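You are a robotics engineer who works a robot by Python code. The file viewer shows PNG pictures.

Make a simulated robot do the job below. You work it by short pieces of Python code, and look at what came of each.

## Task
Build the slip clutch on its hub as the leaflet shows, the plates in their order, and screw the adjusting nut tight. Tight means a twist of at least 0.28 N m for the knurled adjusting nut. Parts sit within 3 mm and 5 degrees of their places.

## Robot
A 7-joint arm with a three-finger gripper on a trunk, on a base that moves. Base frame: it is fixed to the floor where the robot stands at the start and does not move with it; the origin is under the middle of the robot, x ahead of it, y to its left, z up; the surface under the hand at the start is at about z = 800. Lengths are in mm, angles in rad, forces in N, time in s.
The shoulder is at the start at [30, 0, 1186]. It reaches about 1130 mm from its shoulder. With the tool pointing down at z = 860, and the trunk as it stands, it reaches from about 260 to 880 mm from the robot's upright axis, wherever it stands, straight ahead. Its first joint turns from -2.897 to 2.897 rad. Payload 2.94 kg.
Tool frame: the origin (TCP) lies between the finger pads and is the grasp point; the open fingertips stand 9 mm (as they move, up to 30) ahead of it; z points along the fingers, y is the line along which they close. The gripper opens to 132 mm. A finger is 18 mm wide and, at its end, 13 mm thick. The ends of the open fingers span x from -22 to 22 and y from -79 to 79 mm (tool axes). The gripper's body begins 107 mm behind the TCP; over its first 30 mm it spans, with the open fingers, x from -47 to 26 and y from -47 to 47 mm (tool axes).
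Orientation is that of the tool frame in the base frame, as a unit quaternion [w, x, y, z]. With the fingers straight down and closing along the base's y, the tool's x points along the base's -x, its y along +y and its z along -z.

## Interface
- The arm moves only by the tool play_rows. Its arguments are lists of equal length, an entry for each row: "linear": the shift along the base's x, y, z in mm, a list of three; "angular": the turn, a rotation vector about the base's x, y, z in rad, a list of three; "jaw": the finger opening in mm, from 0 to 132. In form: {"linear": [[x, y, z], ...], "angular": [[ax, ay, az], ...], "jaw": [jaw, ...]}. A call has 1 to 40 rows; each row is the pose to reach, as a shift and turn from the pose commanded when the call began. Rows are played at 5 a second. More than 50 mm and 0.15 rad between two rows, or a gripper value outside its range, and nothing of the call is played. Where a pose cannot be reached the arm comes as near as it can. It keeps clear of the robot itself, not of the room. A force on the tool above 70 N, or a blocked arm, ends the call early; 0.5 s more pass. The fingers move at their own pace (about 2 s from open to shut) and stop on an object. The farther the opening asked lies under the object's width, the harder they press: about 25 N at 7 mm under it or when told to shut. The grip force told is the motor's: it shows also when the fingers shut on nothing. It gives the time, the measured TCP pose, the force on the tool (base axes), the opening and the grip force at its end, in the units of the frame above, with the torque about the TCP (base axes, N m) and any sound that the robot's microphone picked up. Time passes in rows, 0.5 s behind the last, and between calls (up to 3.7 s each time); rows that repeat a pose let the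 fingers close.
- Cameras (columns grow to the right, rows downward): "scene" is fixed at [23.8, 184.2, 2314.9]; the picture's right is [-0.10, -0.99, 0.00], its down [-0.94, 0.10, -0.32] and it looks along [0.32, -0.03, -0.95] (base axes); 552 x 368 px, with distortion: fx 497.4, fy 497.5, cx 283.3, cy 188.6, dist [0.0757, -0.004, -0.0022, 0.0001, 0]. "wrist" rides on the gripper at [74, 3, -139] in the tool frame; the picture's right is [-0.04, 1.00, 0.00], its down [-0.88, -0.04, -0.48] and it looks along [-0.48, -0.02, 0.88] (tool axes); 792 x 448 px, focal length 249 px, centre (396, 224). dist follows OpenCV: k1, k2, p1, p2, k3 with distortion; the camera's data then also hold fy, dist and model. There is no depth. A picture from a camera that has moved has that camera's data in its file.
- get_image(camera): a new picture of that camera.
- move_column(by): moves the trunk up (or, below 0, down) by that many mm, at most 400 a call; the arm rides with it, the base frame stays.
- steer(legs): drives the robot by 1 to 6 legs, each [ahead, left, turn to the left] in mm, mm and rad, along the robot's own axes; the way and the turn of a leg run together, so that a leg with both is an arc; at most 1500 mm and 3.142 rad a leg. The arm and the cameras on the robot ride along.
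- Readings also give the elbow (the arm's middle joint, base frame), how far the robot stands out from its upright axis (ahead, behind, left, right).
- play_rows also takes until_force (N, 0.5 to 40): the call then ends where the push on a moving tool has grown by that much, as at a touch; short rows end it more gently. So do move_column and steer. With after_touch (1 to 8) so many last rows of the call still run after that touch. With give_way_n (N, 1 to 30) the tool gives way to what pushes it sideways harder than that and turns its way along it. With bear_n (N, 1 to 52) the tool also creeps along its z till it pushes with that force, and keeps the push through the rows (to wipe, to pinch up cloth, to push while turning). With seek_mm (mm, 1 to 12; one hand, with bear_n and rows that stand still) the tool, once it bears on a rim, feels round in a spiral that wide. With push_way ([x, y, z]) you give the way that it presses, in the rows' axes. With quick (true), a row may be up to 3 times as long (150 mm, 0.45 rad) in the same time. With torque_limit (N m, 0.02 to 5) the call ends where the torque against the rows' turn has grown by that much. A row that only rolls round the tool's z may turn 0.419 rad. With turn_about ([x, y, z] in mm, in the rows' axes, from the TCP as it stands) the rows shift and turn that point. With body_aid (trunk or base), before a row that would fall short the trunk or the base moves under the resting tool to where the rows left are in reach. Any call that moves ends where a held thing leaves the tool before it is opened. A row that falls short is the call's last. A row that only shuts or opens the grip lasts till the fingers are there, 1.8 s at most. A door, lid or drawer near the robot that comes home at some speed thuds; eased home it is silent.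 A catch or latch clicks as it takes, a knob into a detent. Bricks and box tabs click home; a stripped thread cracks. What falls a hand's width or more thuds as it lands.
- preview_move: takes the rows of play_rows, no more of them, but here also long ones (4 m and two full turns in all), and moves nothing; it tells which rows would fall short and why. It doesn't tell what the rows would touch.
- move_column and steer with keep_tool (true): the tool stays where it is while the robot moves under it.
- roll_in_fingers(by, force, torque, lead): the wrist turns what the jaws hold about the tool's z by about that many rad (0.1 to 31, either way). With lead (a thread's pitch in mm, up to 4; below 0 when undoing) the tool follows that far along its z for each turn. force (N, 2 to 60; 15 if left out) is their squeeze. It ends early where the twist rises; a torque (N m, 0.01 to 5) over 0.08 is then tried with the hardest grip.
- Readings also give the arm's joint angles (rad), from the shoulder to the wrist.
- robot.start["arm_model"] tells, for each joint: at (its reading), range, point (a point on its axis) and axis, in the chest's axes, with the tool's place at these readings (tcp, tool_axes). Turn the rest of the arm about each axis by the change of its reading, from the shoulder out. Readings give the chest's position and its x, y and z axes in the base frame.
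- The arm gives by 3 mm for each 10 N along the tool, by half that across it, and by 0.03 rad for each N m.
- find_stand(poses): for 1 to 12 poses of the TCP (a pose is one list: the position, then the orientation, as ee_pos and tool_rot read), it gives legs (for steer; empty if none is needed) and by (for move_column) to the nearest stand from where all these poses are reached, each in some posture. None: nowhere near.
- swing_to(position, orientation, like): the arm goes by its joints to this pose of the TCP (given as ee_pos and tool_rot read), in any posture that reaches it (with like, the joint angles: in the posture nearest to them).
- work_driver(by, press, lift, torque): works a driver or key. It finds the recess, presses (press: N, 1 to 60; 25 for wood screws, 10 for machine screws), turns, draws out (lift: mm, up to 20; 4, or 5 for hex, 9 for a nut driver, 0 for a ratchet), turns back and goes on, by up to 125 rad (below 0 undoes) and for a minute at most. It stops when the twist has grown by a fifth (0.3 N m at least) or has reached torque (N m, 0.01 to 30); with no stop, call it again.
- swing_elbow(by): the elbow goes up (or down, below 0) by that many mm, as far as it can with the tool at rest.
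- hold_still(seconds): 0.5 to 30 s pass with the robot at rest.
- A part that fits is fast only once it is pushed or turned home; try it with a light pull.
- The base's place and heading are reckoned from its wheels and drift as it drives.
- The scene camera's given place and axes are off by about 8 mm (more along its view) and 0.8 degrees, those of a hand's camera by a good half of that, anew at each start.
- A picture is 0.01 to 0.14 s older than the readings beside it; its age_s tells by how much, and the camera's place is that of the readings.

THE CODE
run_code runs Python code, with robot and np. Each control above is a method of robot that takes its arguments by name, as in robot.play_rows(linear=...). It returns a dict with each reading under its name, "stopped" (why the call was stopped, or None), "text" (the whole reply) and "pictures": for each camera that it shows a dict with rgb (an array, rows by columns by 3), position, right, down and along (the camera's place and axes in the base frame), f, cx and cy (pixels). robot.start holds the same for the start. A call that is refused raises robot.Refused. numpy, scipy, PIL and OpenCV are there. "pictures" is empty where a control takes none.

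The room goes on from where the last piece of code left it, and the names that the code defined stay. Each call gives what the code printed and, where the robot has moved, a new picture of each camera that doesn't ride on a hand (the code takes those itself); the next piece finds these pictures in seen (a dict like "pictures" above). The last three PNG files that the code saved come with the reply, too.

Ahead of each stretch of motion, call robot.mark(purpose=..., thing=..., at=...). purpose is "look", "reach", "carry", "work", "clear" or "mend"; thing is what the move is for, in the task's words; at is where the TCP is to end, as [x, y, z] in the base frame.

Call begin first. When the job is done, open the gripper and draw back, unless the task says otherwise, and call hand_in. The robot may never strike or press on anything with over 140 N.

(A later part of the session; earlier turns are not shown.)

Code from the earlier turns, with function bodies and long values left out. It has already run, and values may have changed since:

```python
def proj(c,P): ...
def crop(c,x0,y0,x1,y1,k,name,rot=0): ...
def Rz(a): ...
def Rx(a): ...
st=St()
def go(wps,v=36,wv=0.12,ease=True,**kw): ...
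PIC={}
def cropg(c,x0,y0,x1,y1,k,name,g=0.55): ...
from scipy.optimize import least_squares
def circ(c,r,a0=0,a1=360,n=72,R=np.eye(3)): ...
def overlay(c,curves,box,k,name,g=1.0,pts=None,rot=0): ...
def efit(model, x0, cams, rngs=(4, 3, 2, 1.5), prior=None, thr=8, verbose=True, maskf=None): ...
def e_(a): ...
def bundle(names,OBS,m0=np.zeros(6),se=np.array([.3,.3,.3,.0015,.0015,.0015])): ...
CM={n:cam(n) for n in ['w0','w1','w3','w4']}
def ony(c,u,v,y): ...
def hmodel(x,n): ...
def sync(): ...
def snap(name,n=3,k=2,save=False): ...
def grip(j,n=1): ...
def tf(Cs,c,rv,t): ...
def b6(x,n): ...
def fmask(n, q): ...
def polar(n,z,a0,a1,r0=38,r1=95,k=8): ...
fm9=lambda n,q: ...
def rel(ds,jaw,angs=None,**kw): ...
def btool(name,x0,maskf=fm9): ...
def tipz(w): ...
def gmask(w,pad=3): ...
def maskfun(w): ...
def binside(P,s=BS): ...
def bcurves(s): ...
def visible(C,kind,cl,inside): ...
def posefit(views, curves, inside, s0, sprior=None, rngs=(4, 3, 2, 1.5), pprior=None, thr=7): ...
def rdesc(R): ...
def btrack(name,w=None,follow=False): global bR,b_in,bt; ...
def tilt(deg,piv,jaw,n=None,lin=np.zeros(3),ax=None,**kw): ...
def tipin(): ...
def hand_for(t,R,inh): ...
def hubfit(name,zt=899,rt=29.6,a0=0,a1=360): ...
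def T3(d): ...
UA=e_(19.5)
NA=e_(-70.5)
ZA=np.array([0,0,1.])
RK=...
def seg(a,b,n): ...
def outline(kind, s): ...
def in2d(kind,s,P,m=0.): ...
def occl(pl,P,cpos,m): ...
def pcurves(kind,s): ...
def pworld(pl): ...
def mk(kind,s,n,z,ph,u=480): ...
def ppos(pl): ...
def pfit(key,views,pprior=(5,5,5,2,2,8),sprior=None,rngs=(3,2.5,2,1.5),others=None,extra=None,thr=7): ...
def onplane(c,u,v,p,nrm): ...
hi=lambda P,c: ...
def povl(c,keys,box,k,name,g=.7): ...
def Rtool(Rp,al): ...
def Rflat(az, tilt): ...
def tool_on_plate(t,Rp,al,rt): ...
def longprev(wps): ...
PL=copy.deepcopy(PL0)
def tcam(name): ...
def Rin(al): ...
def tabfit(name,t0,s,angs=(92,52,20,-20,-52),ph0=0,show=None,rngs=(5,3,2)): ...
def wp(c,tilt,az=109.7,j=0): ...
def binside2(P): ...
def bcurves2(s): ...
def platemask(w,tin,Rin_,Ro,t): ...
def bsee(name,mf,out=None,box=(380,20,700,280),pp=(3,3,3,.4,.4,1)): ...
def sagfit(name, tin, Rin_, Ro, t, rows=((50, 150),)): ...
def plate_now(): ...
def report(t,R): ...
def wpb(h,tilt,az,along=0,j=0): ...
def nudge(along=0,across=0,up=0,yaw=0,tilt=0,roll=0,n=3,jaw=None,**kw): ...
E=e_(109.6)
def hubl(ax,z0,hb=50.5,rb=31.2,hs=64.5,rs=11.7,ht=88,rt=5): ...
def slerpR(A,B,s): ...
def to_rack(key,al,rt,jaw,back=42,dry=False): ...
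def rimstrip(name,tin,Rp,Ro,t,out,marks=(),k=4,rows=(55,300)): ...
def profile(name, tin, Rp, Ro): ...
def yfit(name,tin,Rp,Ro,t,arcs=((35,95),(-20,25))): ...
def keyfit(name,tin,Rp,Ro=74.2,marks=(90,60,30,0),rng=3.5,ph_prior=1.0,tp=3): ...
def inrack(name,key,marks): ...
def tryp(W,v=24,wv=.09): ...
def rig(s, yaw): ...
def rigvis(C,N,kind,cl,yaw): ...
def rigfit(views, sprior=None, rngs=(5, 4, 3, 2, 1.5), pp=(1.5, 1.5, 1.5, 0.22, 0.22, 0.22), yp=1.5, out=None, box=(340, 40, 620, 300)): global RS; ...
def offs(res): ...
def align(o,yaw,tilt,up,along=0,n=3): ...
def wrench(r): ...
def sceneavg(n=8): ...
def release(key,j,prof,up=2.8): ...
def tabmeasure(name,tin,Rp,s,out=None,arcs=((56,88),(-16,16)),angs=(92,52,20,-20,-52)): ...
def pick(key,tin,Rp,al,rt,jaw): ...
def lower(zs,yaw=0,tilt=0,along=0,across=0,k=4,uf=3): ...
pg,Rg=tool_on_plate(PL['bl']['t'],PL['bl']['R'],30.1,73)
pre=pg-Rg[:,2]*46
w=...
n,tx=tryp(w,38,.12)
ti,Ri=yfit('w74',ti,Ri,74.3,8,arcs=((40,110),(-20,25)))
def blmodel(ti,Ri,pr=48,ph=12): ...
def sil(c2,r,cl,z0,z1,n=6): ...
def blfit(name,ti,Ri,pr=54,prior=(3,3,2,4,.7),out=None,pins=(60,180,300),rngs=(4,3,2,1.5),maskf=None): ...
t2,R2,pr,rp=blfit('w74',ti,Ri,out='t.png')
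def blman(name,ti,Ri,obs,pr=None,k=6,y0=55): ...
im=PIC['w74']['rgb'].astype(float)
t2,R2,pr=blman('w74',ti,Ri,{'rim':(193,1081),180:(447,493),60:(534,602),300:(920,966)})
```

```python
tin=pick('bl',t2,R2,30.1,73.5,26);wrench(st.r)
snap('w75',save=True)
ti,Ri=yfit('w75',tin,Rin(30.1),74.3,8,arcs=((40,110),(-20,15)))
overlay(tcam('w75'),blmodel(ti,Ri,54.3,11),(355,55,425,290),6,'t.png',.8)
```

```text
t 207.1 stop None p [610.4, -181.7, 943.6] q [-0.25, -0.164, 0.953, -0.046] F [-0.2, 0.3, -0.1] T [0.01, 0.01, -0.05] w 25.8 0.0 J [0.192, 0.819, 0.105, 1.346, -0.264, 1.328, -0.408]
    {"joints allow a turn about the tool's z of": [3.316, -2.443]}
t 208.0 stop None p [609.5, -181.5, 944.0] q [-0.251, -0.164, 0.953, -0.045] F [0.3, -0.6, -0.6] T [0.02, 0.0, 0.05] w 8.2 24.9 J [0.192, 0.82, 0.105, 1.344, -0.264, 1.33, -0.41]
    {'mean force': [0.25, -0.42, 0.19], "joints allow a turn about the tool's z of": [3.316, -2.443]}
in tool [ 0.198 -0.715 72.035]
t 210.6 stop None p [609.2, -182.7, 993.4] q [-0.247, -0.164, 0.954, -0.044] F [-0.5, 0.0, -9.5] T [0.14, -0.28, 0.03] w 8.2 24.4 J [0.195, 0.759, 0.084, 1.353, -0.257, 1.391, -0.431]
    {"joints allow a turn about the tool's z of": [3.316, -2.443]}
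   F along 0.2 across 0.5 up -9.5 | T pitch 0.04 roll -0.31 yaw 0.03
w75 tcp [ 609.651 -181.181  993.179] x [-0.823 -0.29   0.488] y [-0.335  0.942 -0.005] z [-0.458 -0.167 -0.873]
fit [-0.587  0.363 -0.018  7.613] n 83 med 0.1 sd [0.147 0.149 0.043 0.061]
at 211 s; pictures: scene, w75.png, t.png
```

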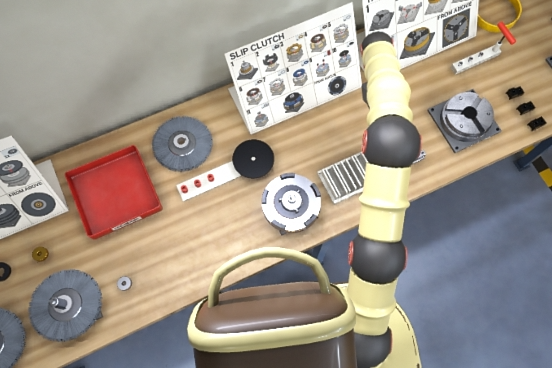

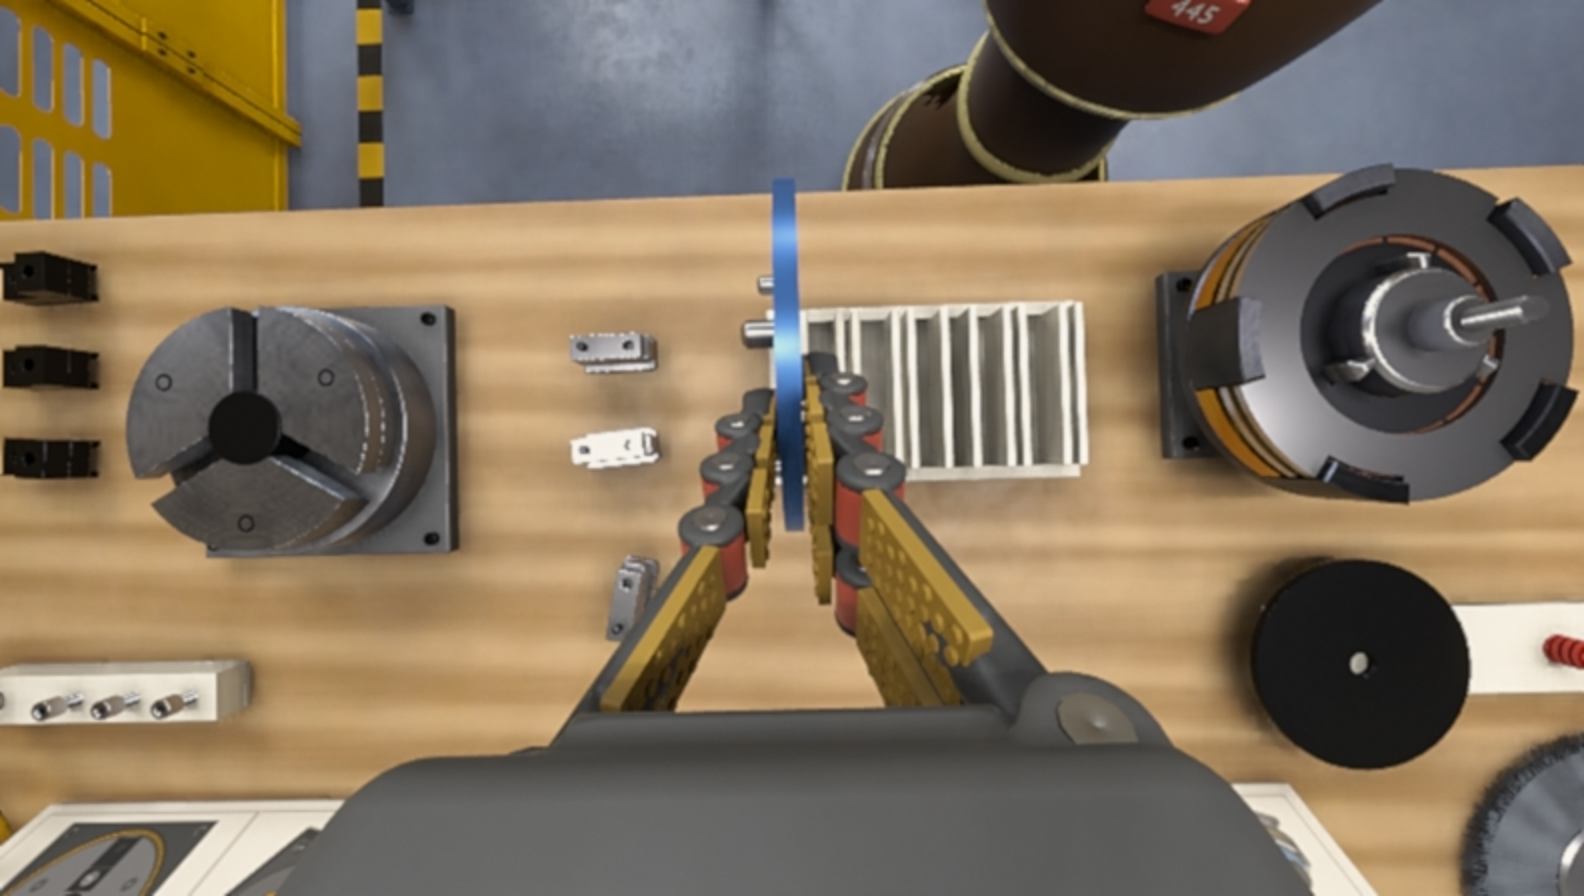

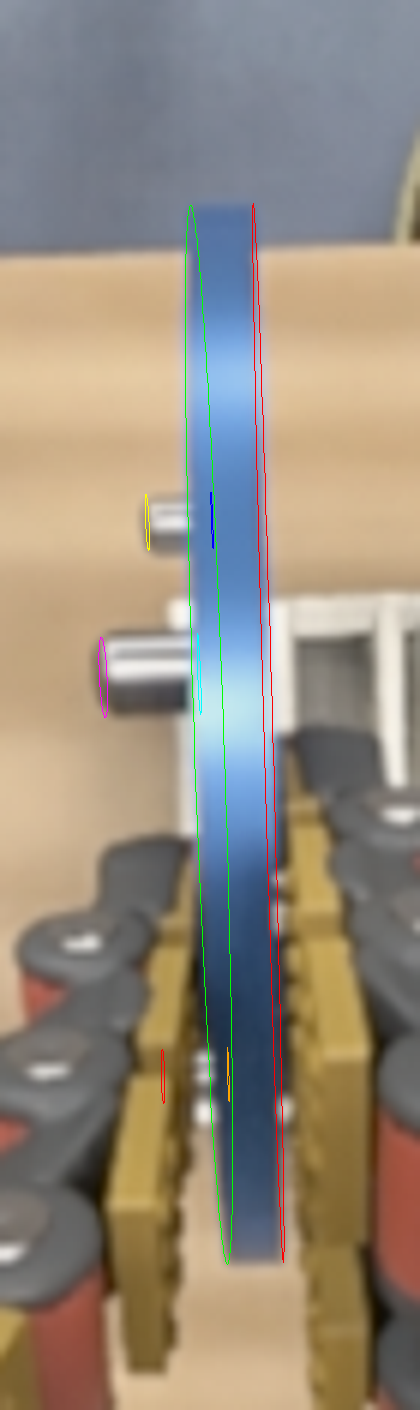

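```python
t2,R2,pr=blman('w75',ti,Ri,{'rim':(204,1262),180:(495,553),60:(633,714)},pr=54.3)
print(t2,R2)
inh=(np.array([t2[0],2.2,t2[2]]),Rx(-2.5)@Rin(30.1))
print(plate_now())
W=[wp([570,-172,972],87,52),wp([540,-85,1018],68,60),wp([500,15,1036],44,70),wp([472,80,1014],22,77),wp([460,99,990],10,79.5),wp([456.5,106,966],7,79.5),wp([456.0,106.4,926],7,79.5)]
n,tx=tryp(W,18,.07);print(n,tx);assert 'every' in tx
robot.mark(purpose='carry',thing='blue pressure plate',at=[432,175,910])
r=go(W,v=18,wv=.07);wrench(r)
snap('w76',save=True)
ti,Ri=yfit('w76',inh[0],inh[1],74.3,8,arcs=((40,110),(-20,15)))
print(ti,Ri)
overlay(tcam('w76'),blmodel(ti,Ri,54.3,11),(355,55,425,290),6,'t.png',.8)
S=sceneavg();crop(S,262,168,322,228,18,'s.png')
```

```text
[-0.051  0.261  0.333 54.155  4.578] [ 0.13  0.09  0.03 -0.2  -0.1   0.02 -0.01  0.03  0.05 -0.15  0.12] [0.167 0.482 0.153 0.249 0.116]
[ 0.148 -0.587 72.297] [[-0.496  0.868 -0.   ]
 [ 0.006  0.003 -1.   ]
 [-0.868 -0.496 -0.006]]
(array([ 575.656, -191.245,  930.134]), array([[ 0.822, -0.475,  0.315],
       [ 0.255, -0.188, -0.949],
       [ 0.51 ,  0.86 , -0.033]]))
32 every row is in reach
t 218.1 stop None p [434.4, 174.4, 934.0] q [0.114, -0.123, 0.724, -0.669] F [0.4, 0.2, -10.2] T [0.59, 0.17, 0.0] w 8.2 24.9 J [-0.939, 0.82, 0.464, 1.63, -0.969, 1.62, 1.389]
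    {"joints allow a turn about the tool's z of": [1.571, -4.363]}
   F along 0.1 across -0.4 up -10.2 | T pitch 0.61 roll -0.04 yaw 0.00
w76 tcp [431.781 174.636 934.722] x [-0.943 -0.332 -0.001] y [-0.024  0.073 -0.997] z [ 0.331 -0.94  -0.077]
fit [-0.646  0.554 -0.204  7.859] n 74 med 0.19 sd [0.199 0.205 0.06  0.081]
[ 0.148  1.554 72.297] [[-0.502  0.865 -0.004]
 [-0.028 -0.02  -0.999]
 [-0.865 -0.501  0.034]]
at 218 s; pictures: scene, w76.png, t.png, s.png
```

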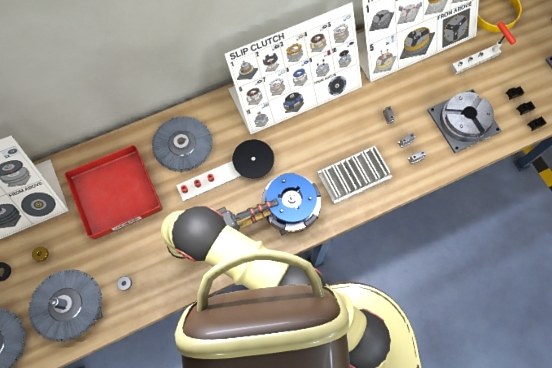

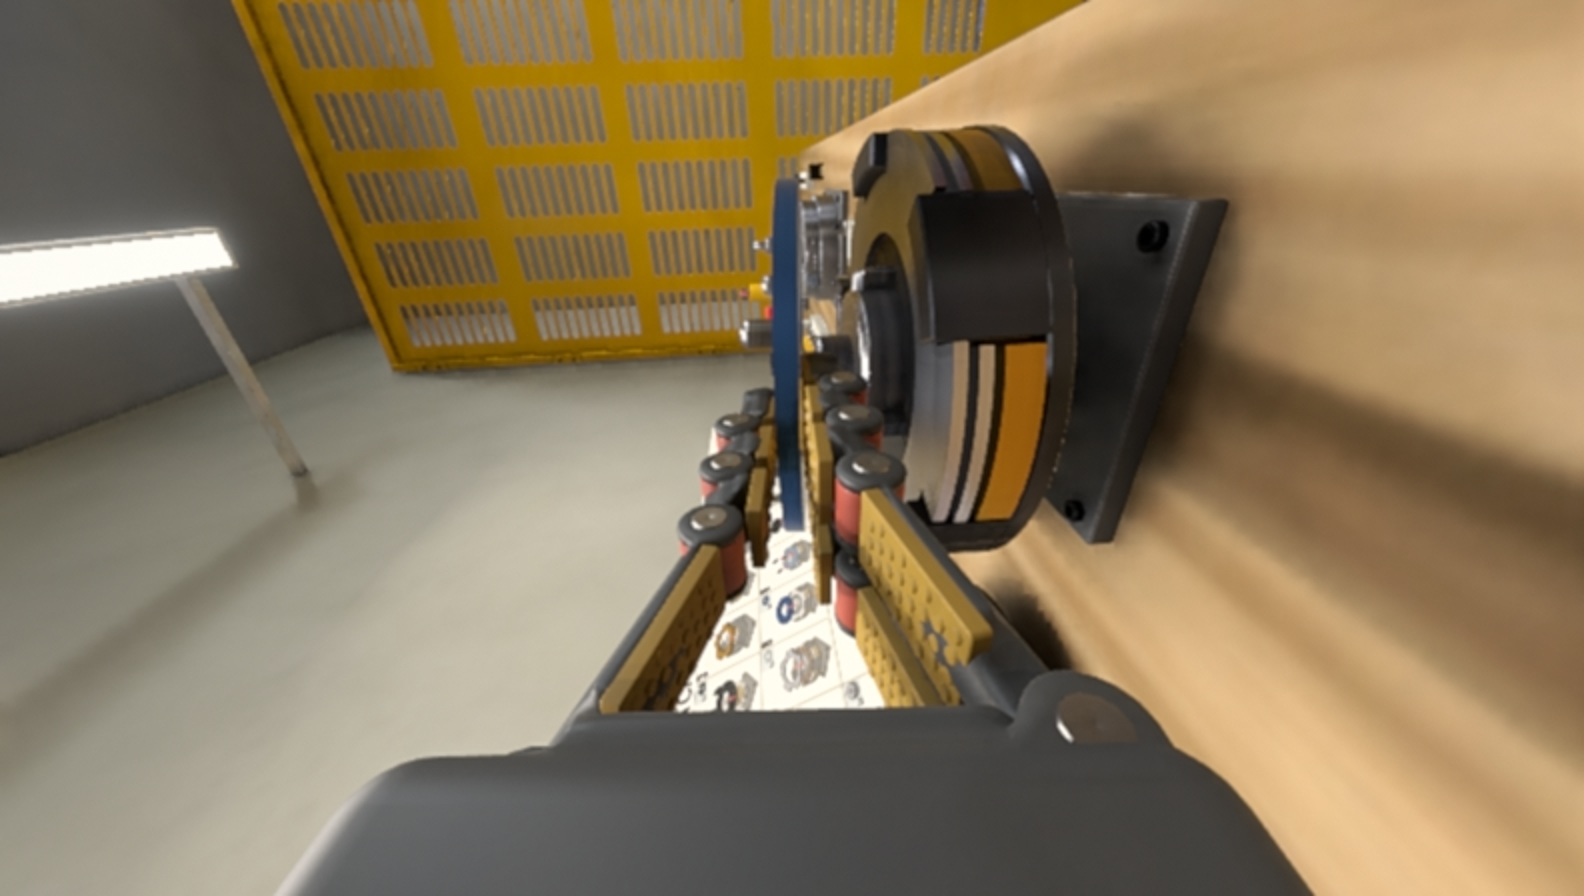

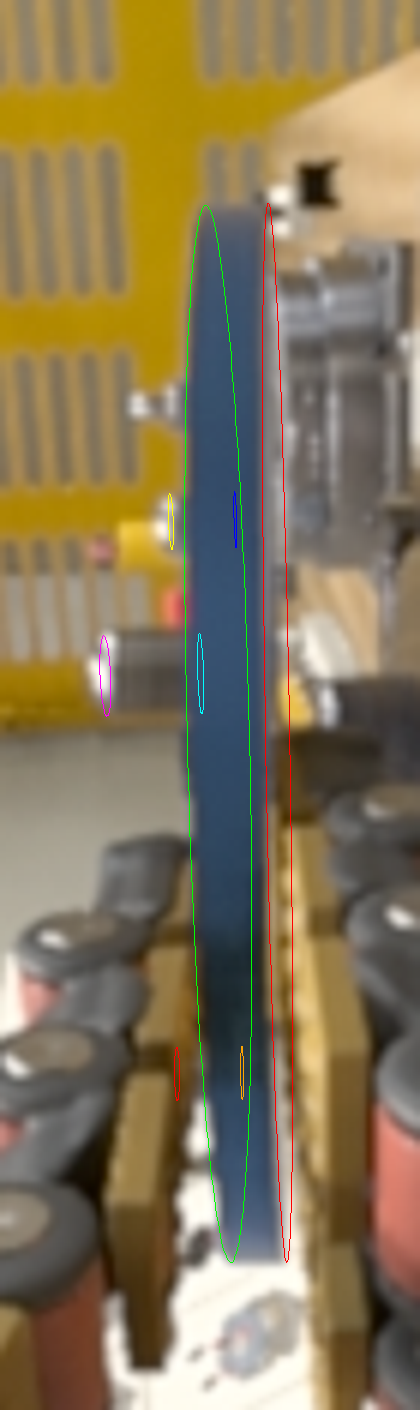

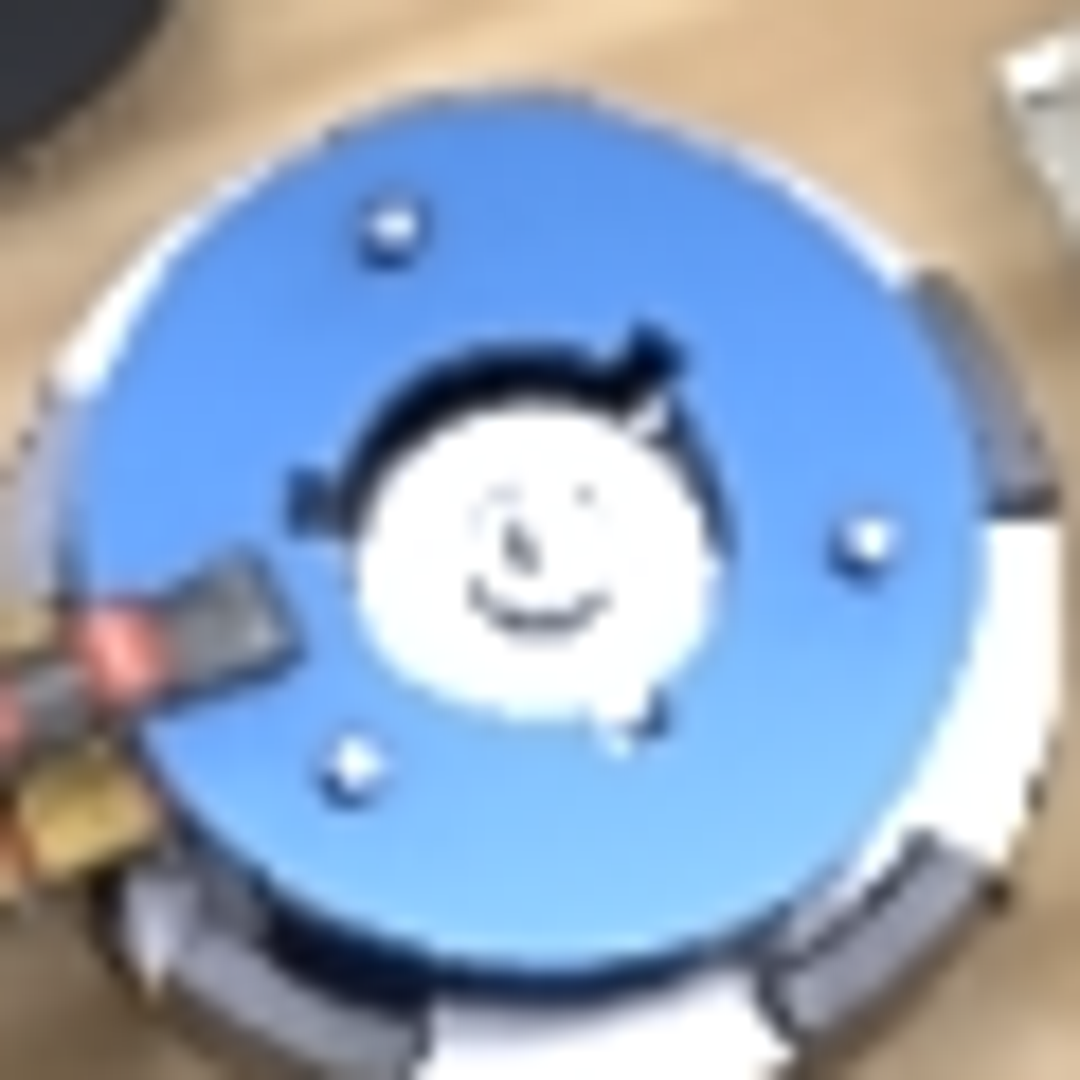

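```python
inh=(ti+[0,-.2,0],Rx(.3)@Ri@Rz(.3))
res=rigfit([('w76',platemask(8.2,inh[0],inh[1],74.3,8),36.8,73.5)],out='r.png')
o=offs(res[-1]);print(plate_now()[0])
```

```text
w76 hub seen [456.838 104.617 852.358] rot [-0.149  0.057 -0.046] basket yaw 72.9 n 144 sd [0.13 0.2  0.19]
med px 0.13
plate on hub: {'along': 2.2, 'across': 0.6, 'up': 75.4, 'tilt': 6.2, 'roll': -0.0, 'yaw': 79.5} basket yaw 72.9
[455.569 106.705 927.784]
at 218 s; pictures: r.png
```

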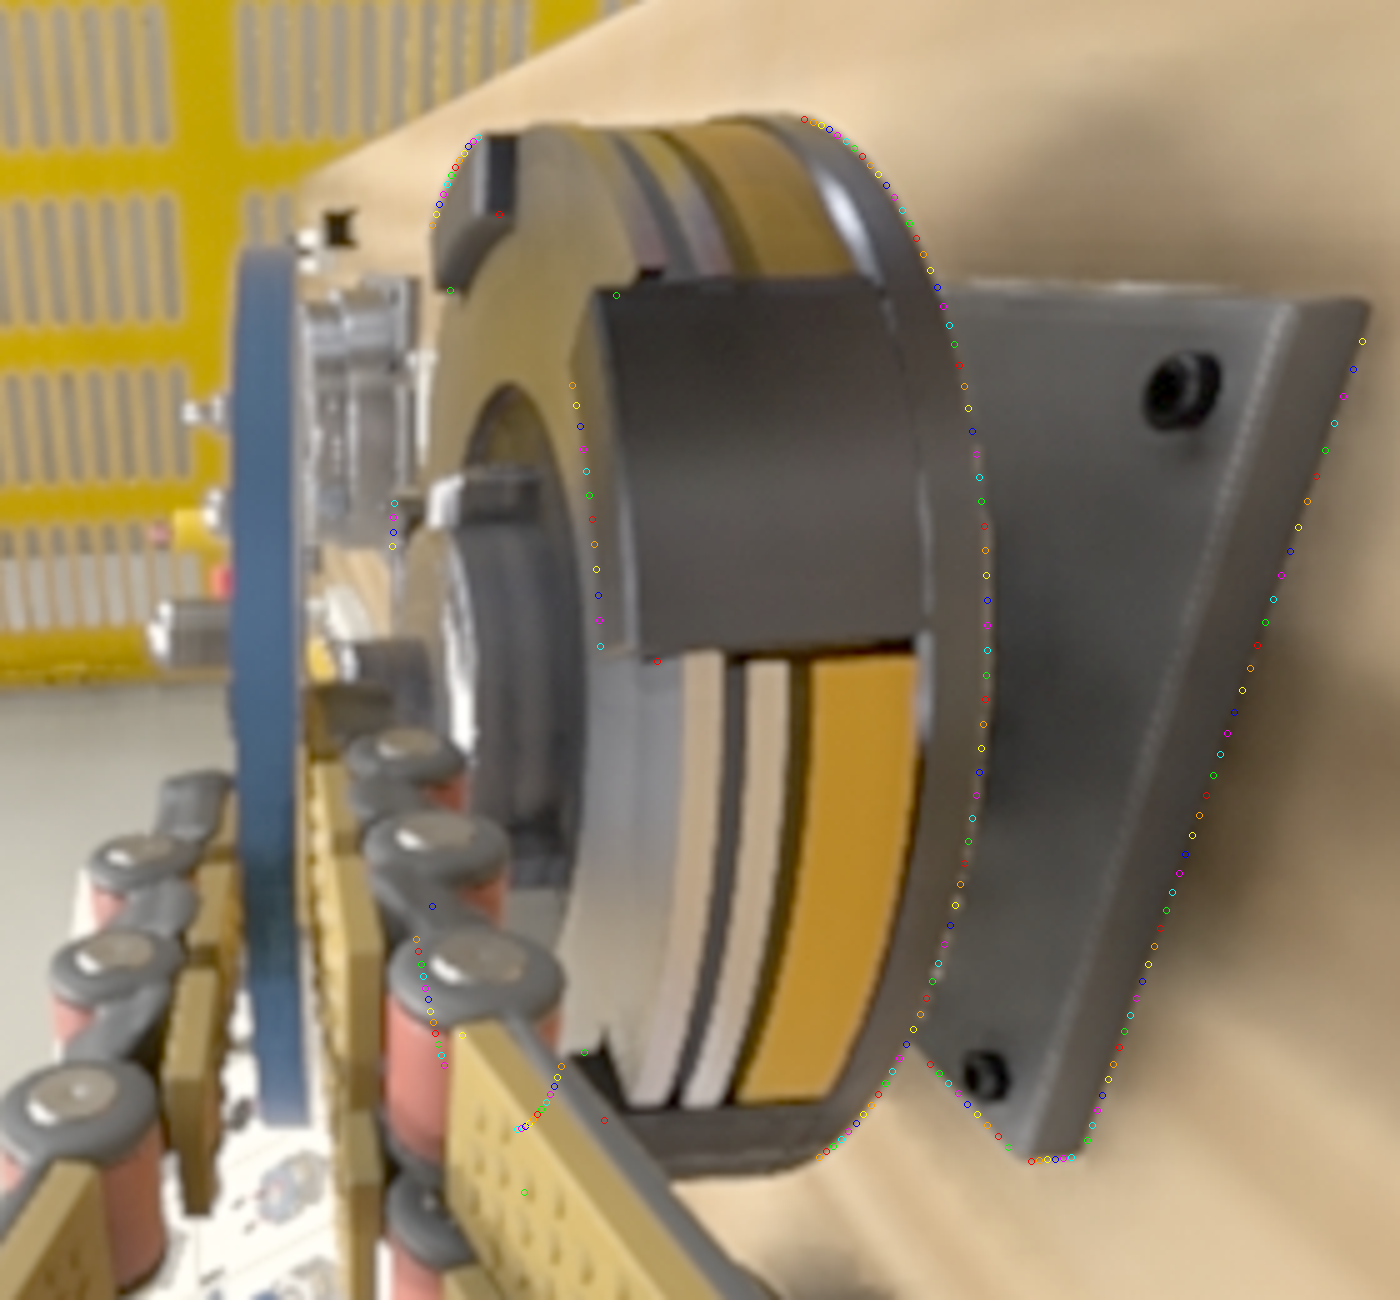

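```python
zs=np.r_[2,5,8.5,11.5,np.arange(13.5,27.1,1.35)]
r=lower(zs,uf=3.5)
snap('w77');print(plate_now()[0])
cropg(CM['w77'],330,50,500,230,8,'c.png',.7)
S=sceneavg();crop(S,262,172,322,232,18,'s.png')
```

```text
t 221.3 stop stopped in row 14: the force on the tool changed by as much as was asked; the commanded pose now lies on the row's line, as far along as the tool got p [431.9, 173.4, 912.5] q [0.114, -0.124, 0.722, -0.671] F [2.4, -2.1, -7.5] T [0.39, 0.1, -0.02] w 8.2 25.2 J [-0.937, 0.866, 0.473, 1.595, -0.97, 1.613, 1.407]
    {"joints allow a turn about the tool's z of": [1.571, -4.363], 'stopped in row 14': "the force on the tool changed by as much as was asked; the commanded pose now lies on the row's line, as far along as the tool got"}
   F along -2.8 across -1.6 up -7.5 | T pitch 0.40 roll -0.04 yaw -0.02
w77 tcp [432.429 173.334 913.254] x [-0.943 -0.333 -0.002] y [-0.022  0.068 -0.997] z [ 0.332 -0.941 -0.071]
[456.253 105.374 906.736]
at 221 s; pictures: scene, c.png, s.png
```

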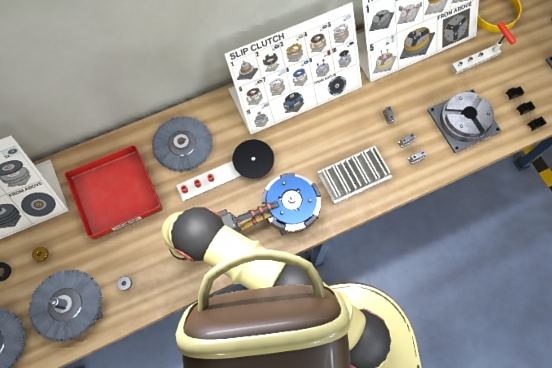

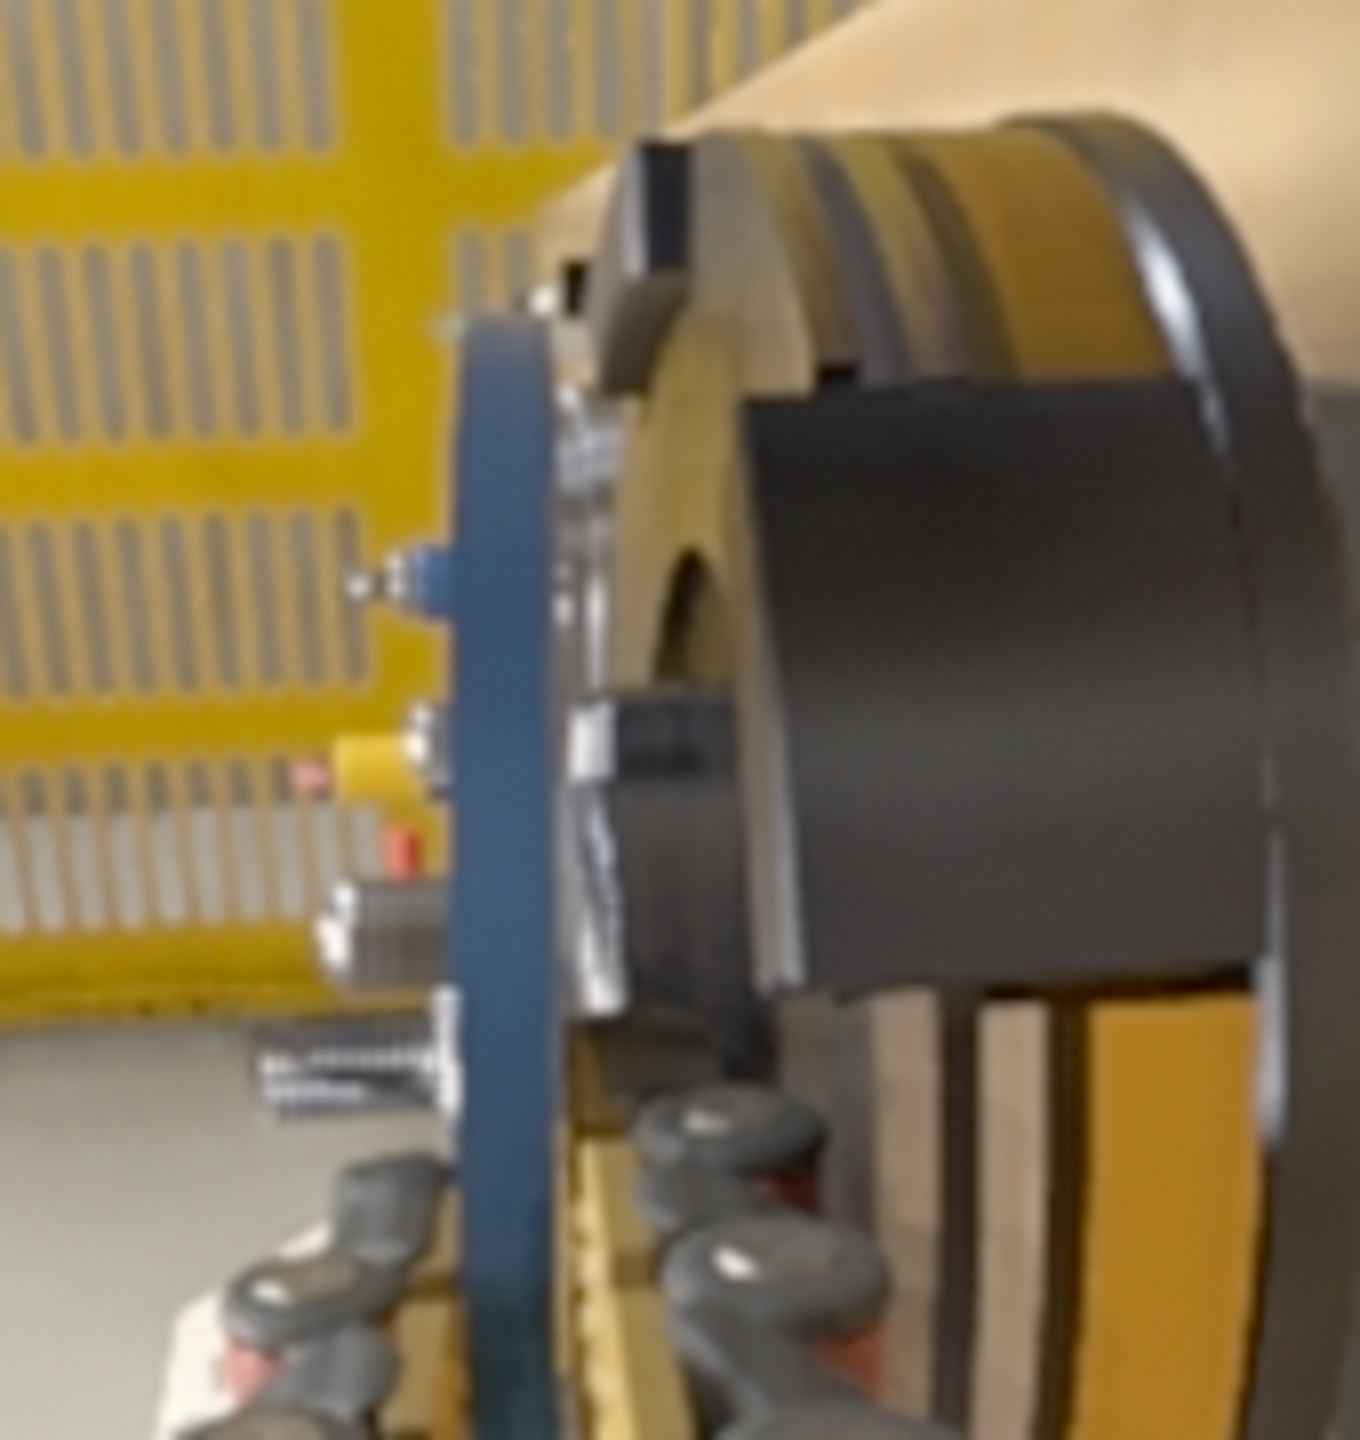

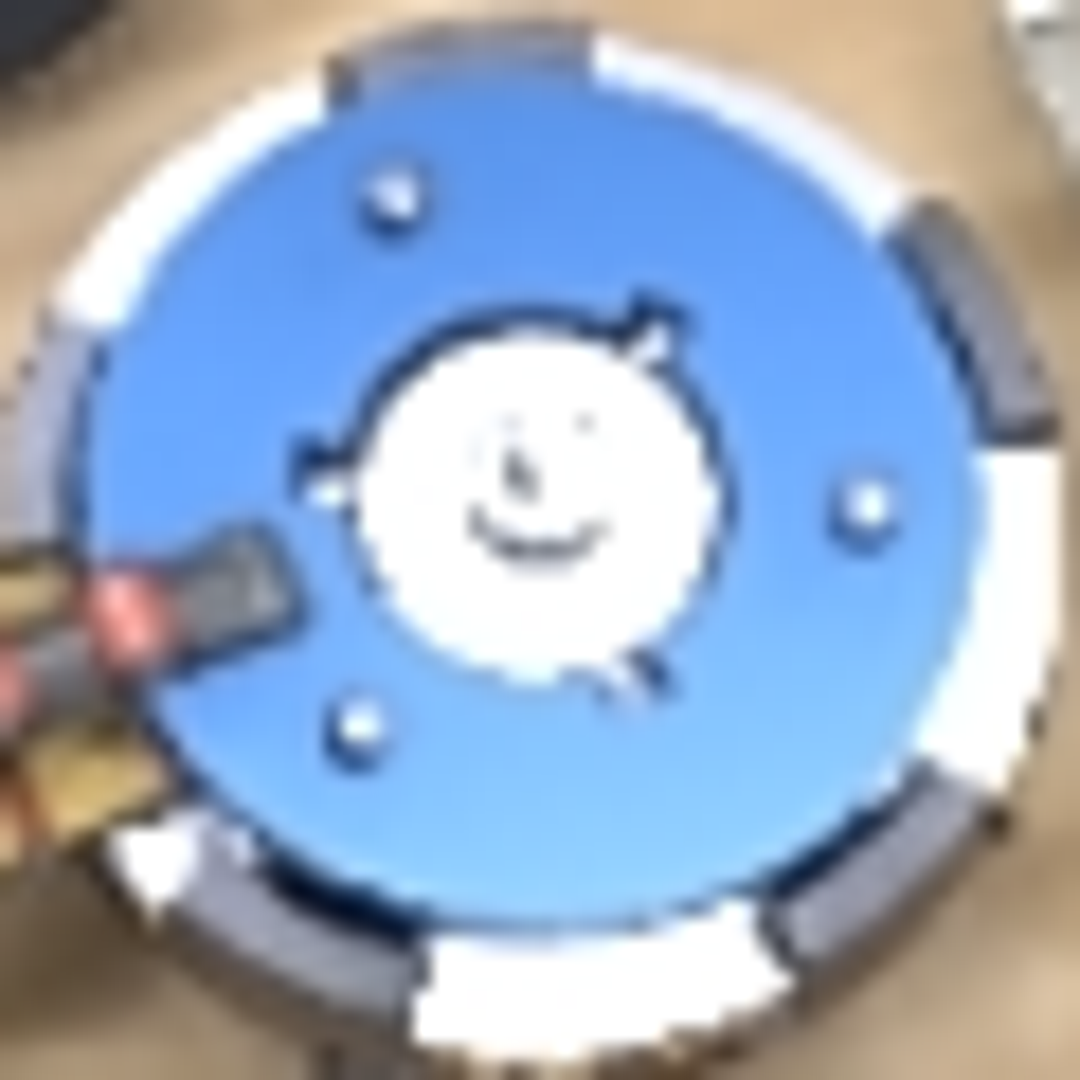

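```python
r=robot.hold_still(seconds=1.0);print(r['text']);wrench(r)
res=rigfit([('w77',platemask(8.2,inh[0],inh[1],74.3,8),36.8,73.3)])
ti,Ri=yfit('w77',inh[0],inh[1],74.3,8,arcs=((40,110),(-20,15)))
o=offs(res[-1])
overlay(tcam('w77'),blmodel(inh[0],inh[1],54.3,11),(355,55,425,290),6,'t.png',.8)
```

```text
clock: 222.3
ee_pos: [431.9, 173.4, 912.5]
tool_rot: [0.114, -0.124, 0.722, -0.671]
contact_force: [0.2, -1.6, -7.5]
mean force: [1.03, -2.07, -7.02]
wrist_torque: [0.42, 0.1, 0.01]
gripper_width: 8.2
grip_force: 25.3
joint angles: [-0.937, 0.866, 0.473, 1.595, -0.969, 1.613, 1.407]
elbow: [264.6, 320.9, 1331.7]
trunk travel left (down, up): [-240.0, 300.0]
robot x, y, heading: [2.3, -0.6, -0.002]
stands out: [462.0, 270.0, 483.0, 270.0]
chest position: [5.4, 5.7, 1175.0]
chest axes: [[1.0, 0.0, -0.0044], [0.0, 1.0, -0.0045], [0.0044, 0.0045, 1.0]]
   F along -2.3 across -0.3 up -7.0 | T pitch 0.43 roll -0.05 yaw 0.01
w77 hub seen [457.516 104.344 852.666] rot [-0.152  0.057 -0.045] basket yaw 72.8 n 129 sd [0.18 0.23 0.2 ]
med px 0.17
fit [-0.446  0.514  0.189  8.054] n 80 med 0.11 sd [0.155 0.158 0.053 0.072]
plate on hub: {'along': 1.3, 'across': 0.9, 'up': 54.1, 'tilt': 5.9, 'roll': -0.0, 'yaw': 79.6} basket yaw 72.8
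at 222 s; pictures: scene, t.png
```

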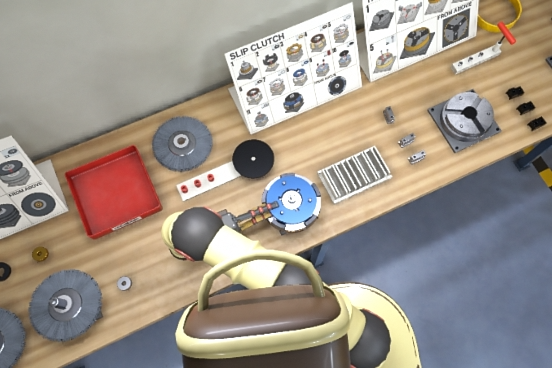

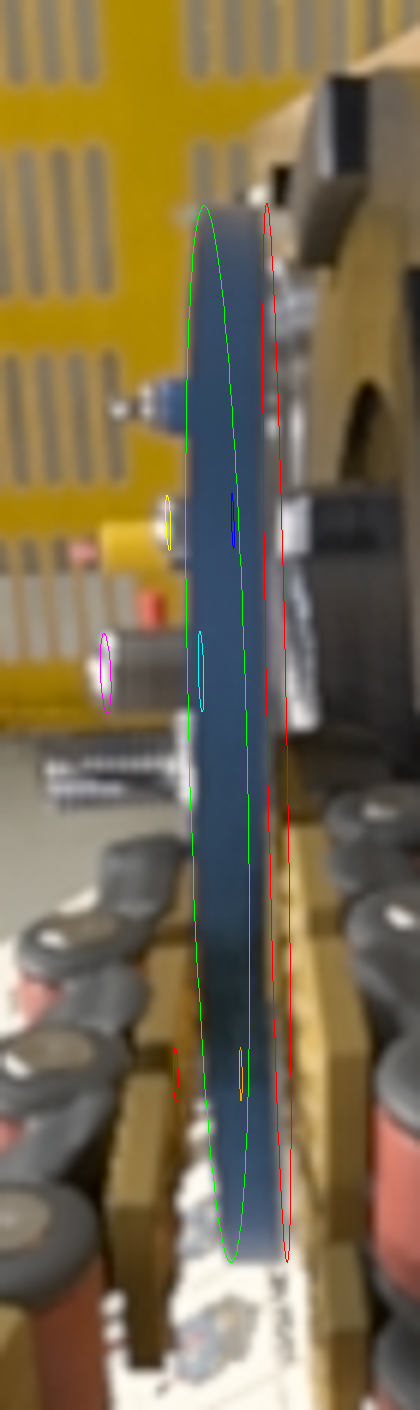

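```python
zs=np.r_[0,.3,1.2,2.2,3.2,4.2,5.2,6.2]
r=lower(zs,along=-1.0,across=-.2,k=2,uf=4.5)
snap('w78');print(plate_now()[0])
cropg(CM['w78'],330,50,500,230,8,'c.png',.7)
S=sceneavg();crop(S,262,172,322,232,18,'s.png')
```

```text
t 224.1 stop stopped in row 6: the force on the tool changed by as much as was asked; the commanded pose now lies on the row's line, as far along as the tool got p [432.4, 173.1, 909.1] q [0.113, -0.124, 0.725, -0.668] F [0.1, -0.7, -6.3] T [0.59, 0.17, -0.02] w 8.2 25.0 J [-0.935, 0.866, 0.475, 1.595, -0.97, 1.602, 1.403]
    {"joints allow a turn about the tool's z of": [1.571, -4.363], 'stopped in row 6': "the force on the tool changed by as much as was asked; the commanded pose now lies on the row's line, as far along as the tool got"}
   F along -0.7 across 0.1 up -6.3 | T pitch 0.61 roll -0.04 yaw -0.02
w78 tcp [432.932 173.443 910.098] x [-0.943 -0.331  0.003] y [-0.03   0.076 -0.997] z [ 0.33  -0.94  -0.081]
[456.615 105.506 902.857]
at 224 s; pictures: scene, c.png, s.png
```

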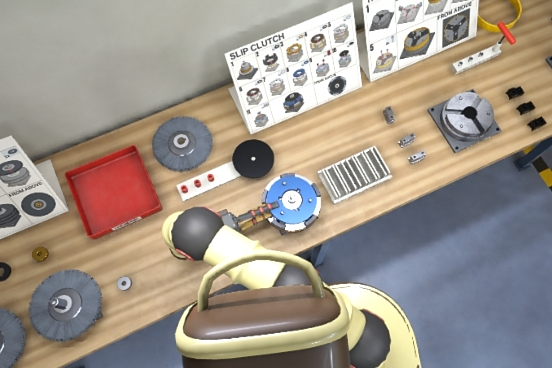

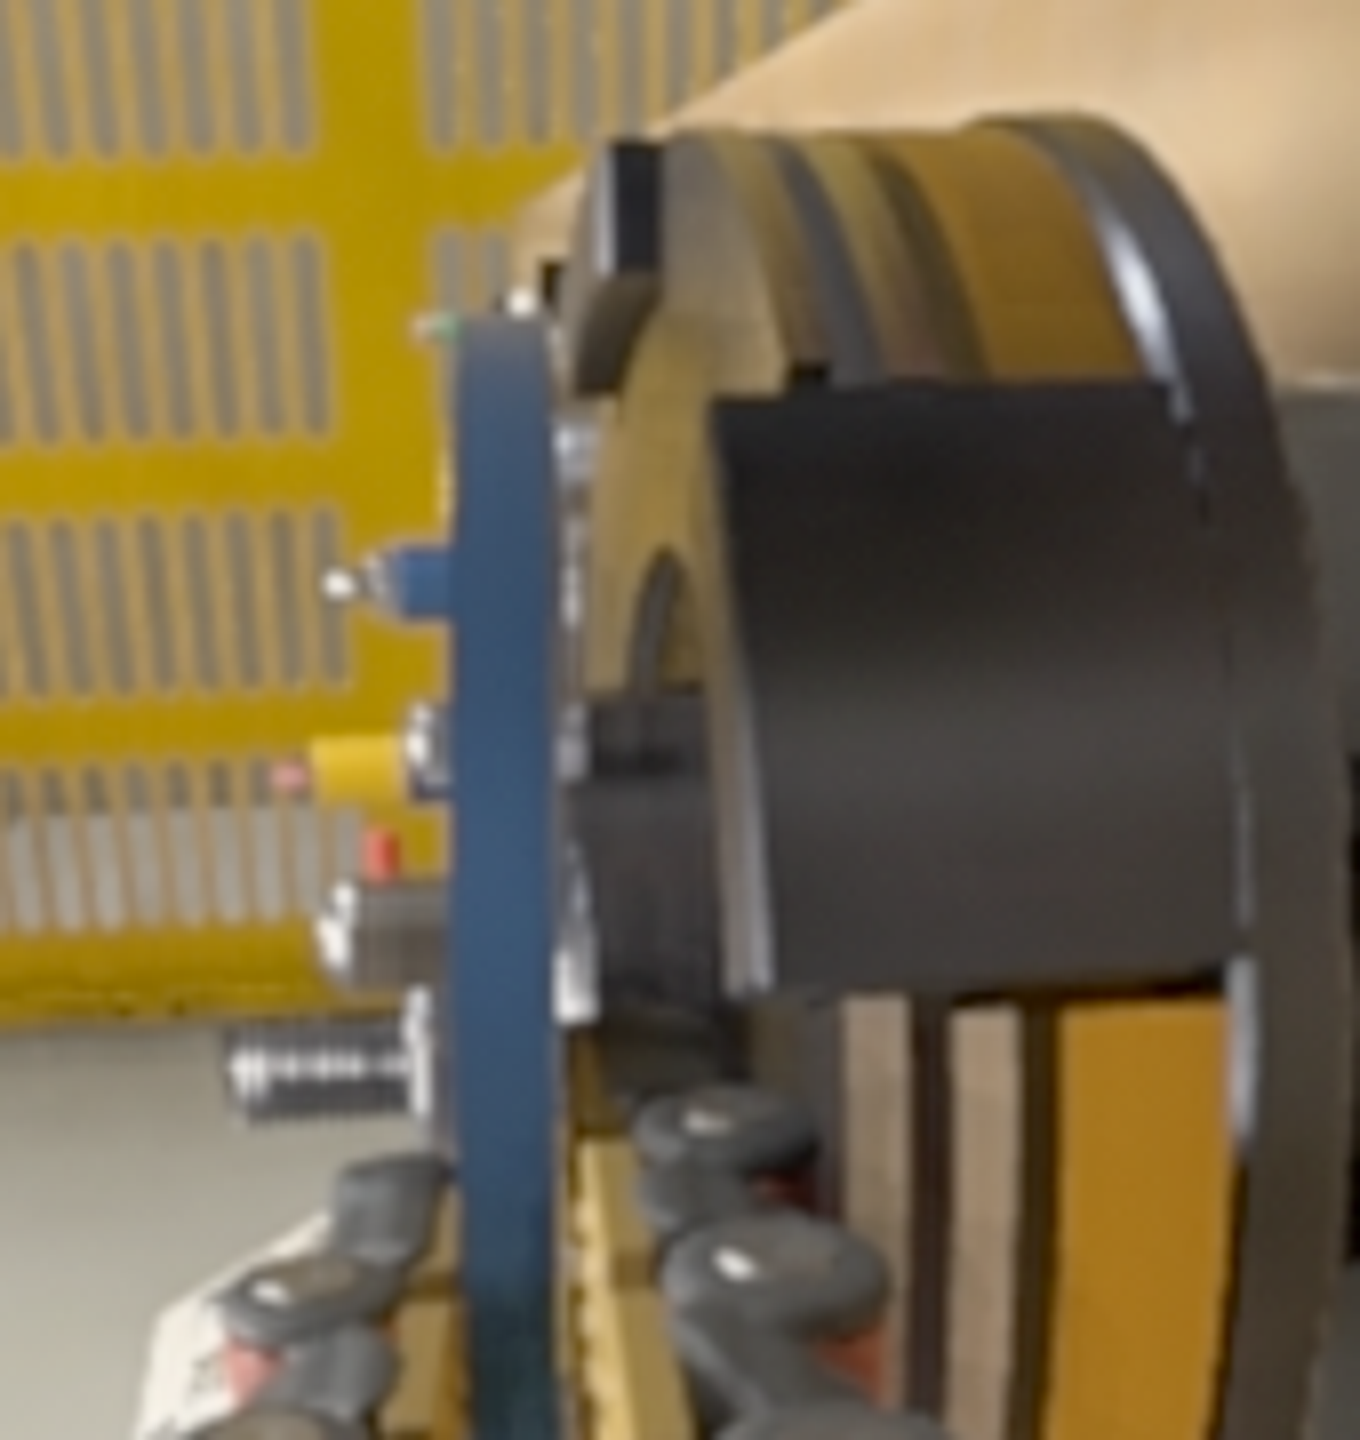

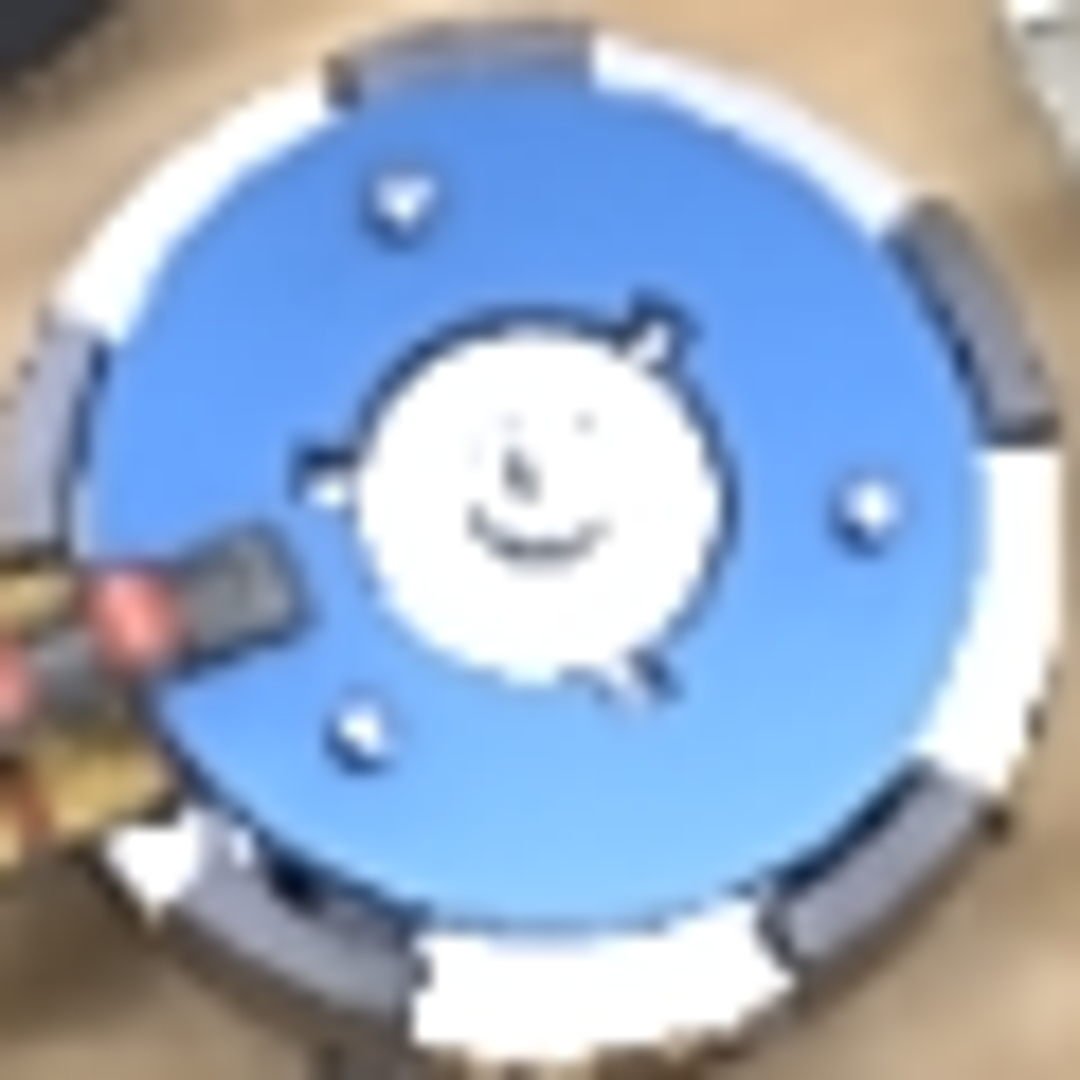

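```python
PROFB=((2,0),(6,0),(11,0),(16,1),(20,2.2),(24,3.2),(27,3.7),(30,4),(33,4),(37,4),(44,3),(52,0),(60,-3))
release('bl',14,PROFB,up=3.0);wrench(st.r)
snap('w79')
S=sceneavg();crop(S,262,172,322,232,18,'s.png')
cropg(CM['w79'],330,50,500,230,8,'c.png',.7)
```

```text
t 228.2 stop None p [412.7, 229.3, 915.3] q [0.113, -0.125, 0.725, -0.668] F [-0.3, -0.4, -0.1] T [-0.02, -0.04, -0.01] w 13.8 0.1 J [-1.025, 0.899, 0.438, 1.518, -0.887, 1.667, 1.351]
    {"joints allow a turn about the tool's z of": [1.745, -4.363]}
chest axes: [[1.0, -0.0001, -0.0034], [0.0001, 1.0, -0.0052], [0.0034, 0.0052, 1.0]]
   F along -0.3 across 0.4 up -0.1 | T pitch -0.03 roll -0.03 yaw -0.01
w79 tcp [412.343 228.552 916.239] x [-0.943 -0.332  0.004] y [-0.031  0.074 -0.997] z [ 0.33 -0.94 -0.08]
at 228 s; pictures: scene, s.png, c.png
```

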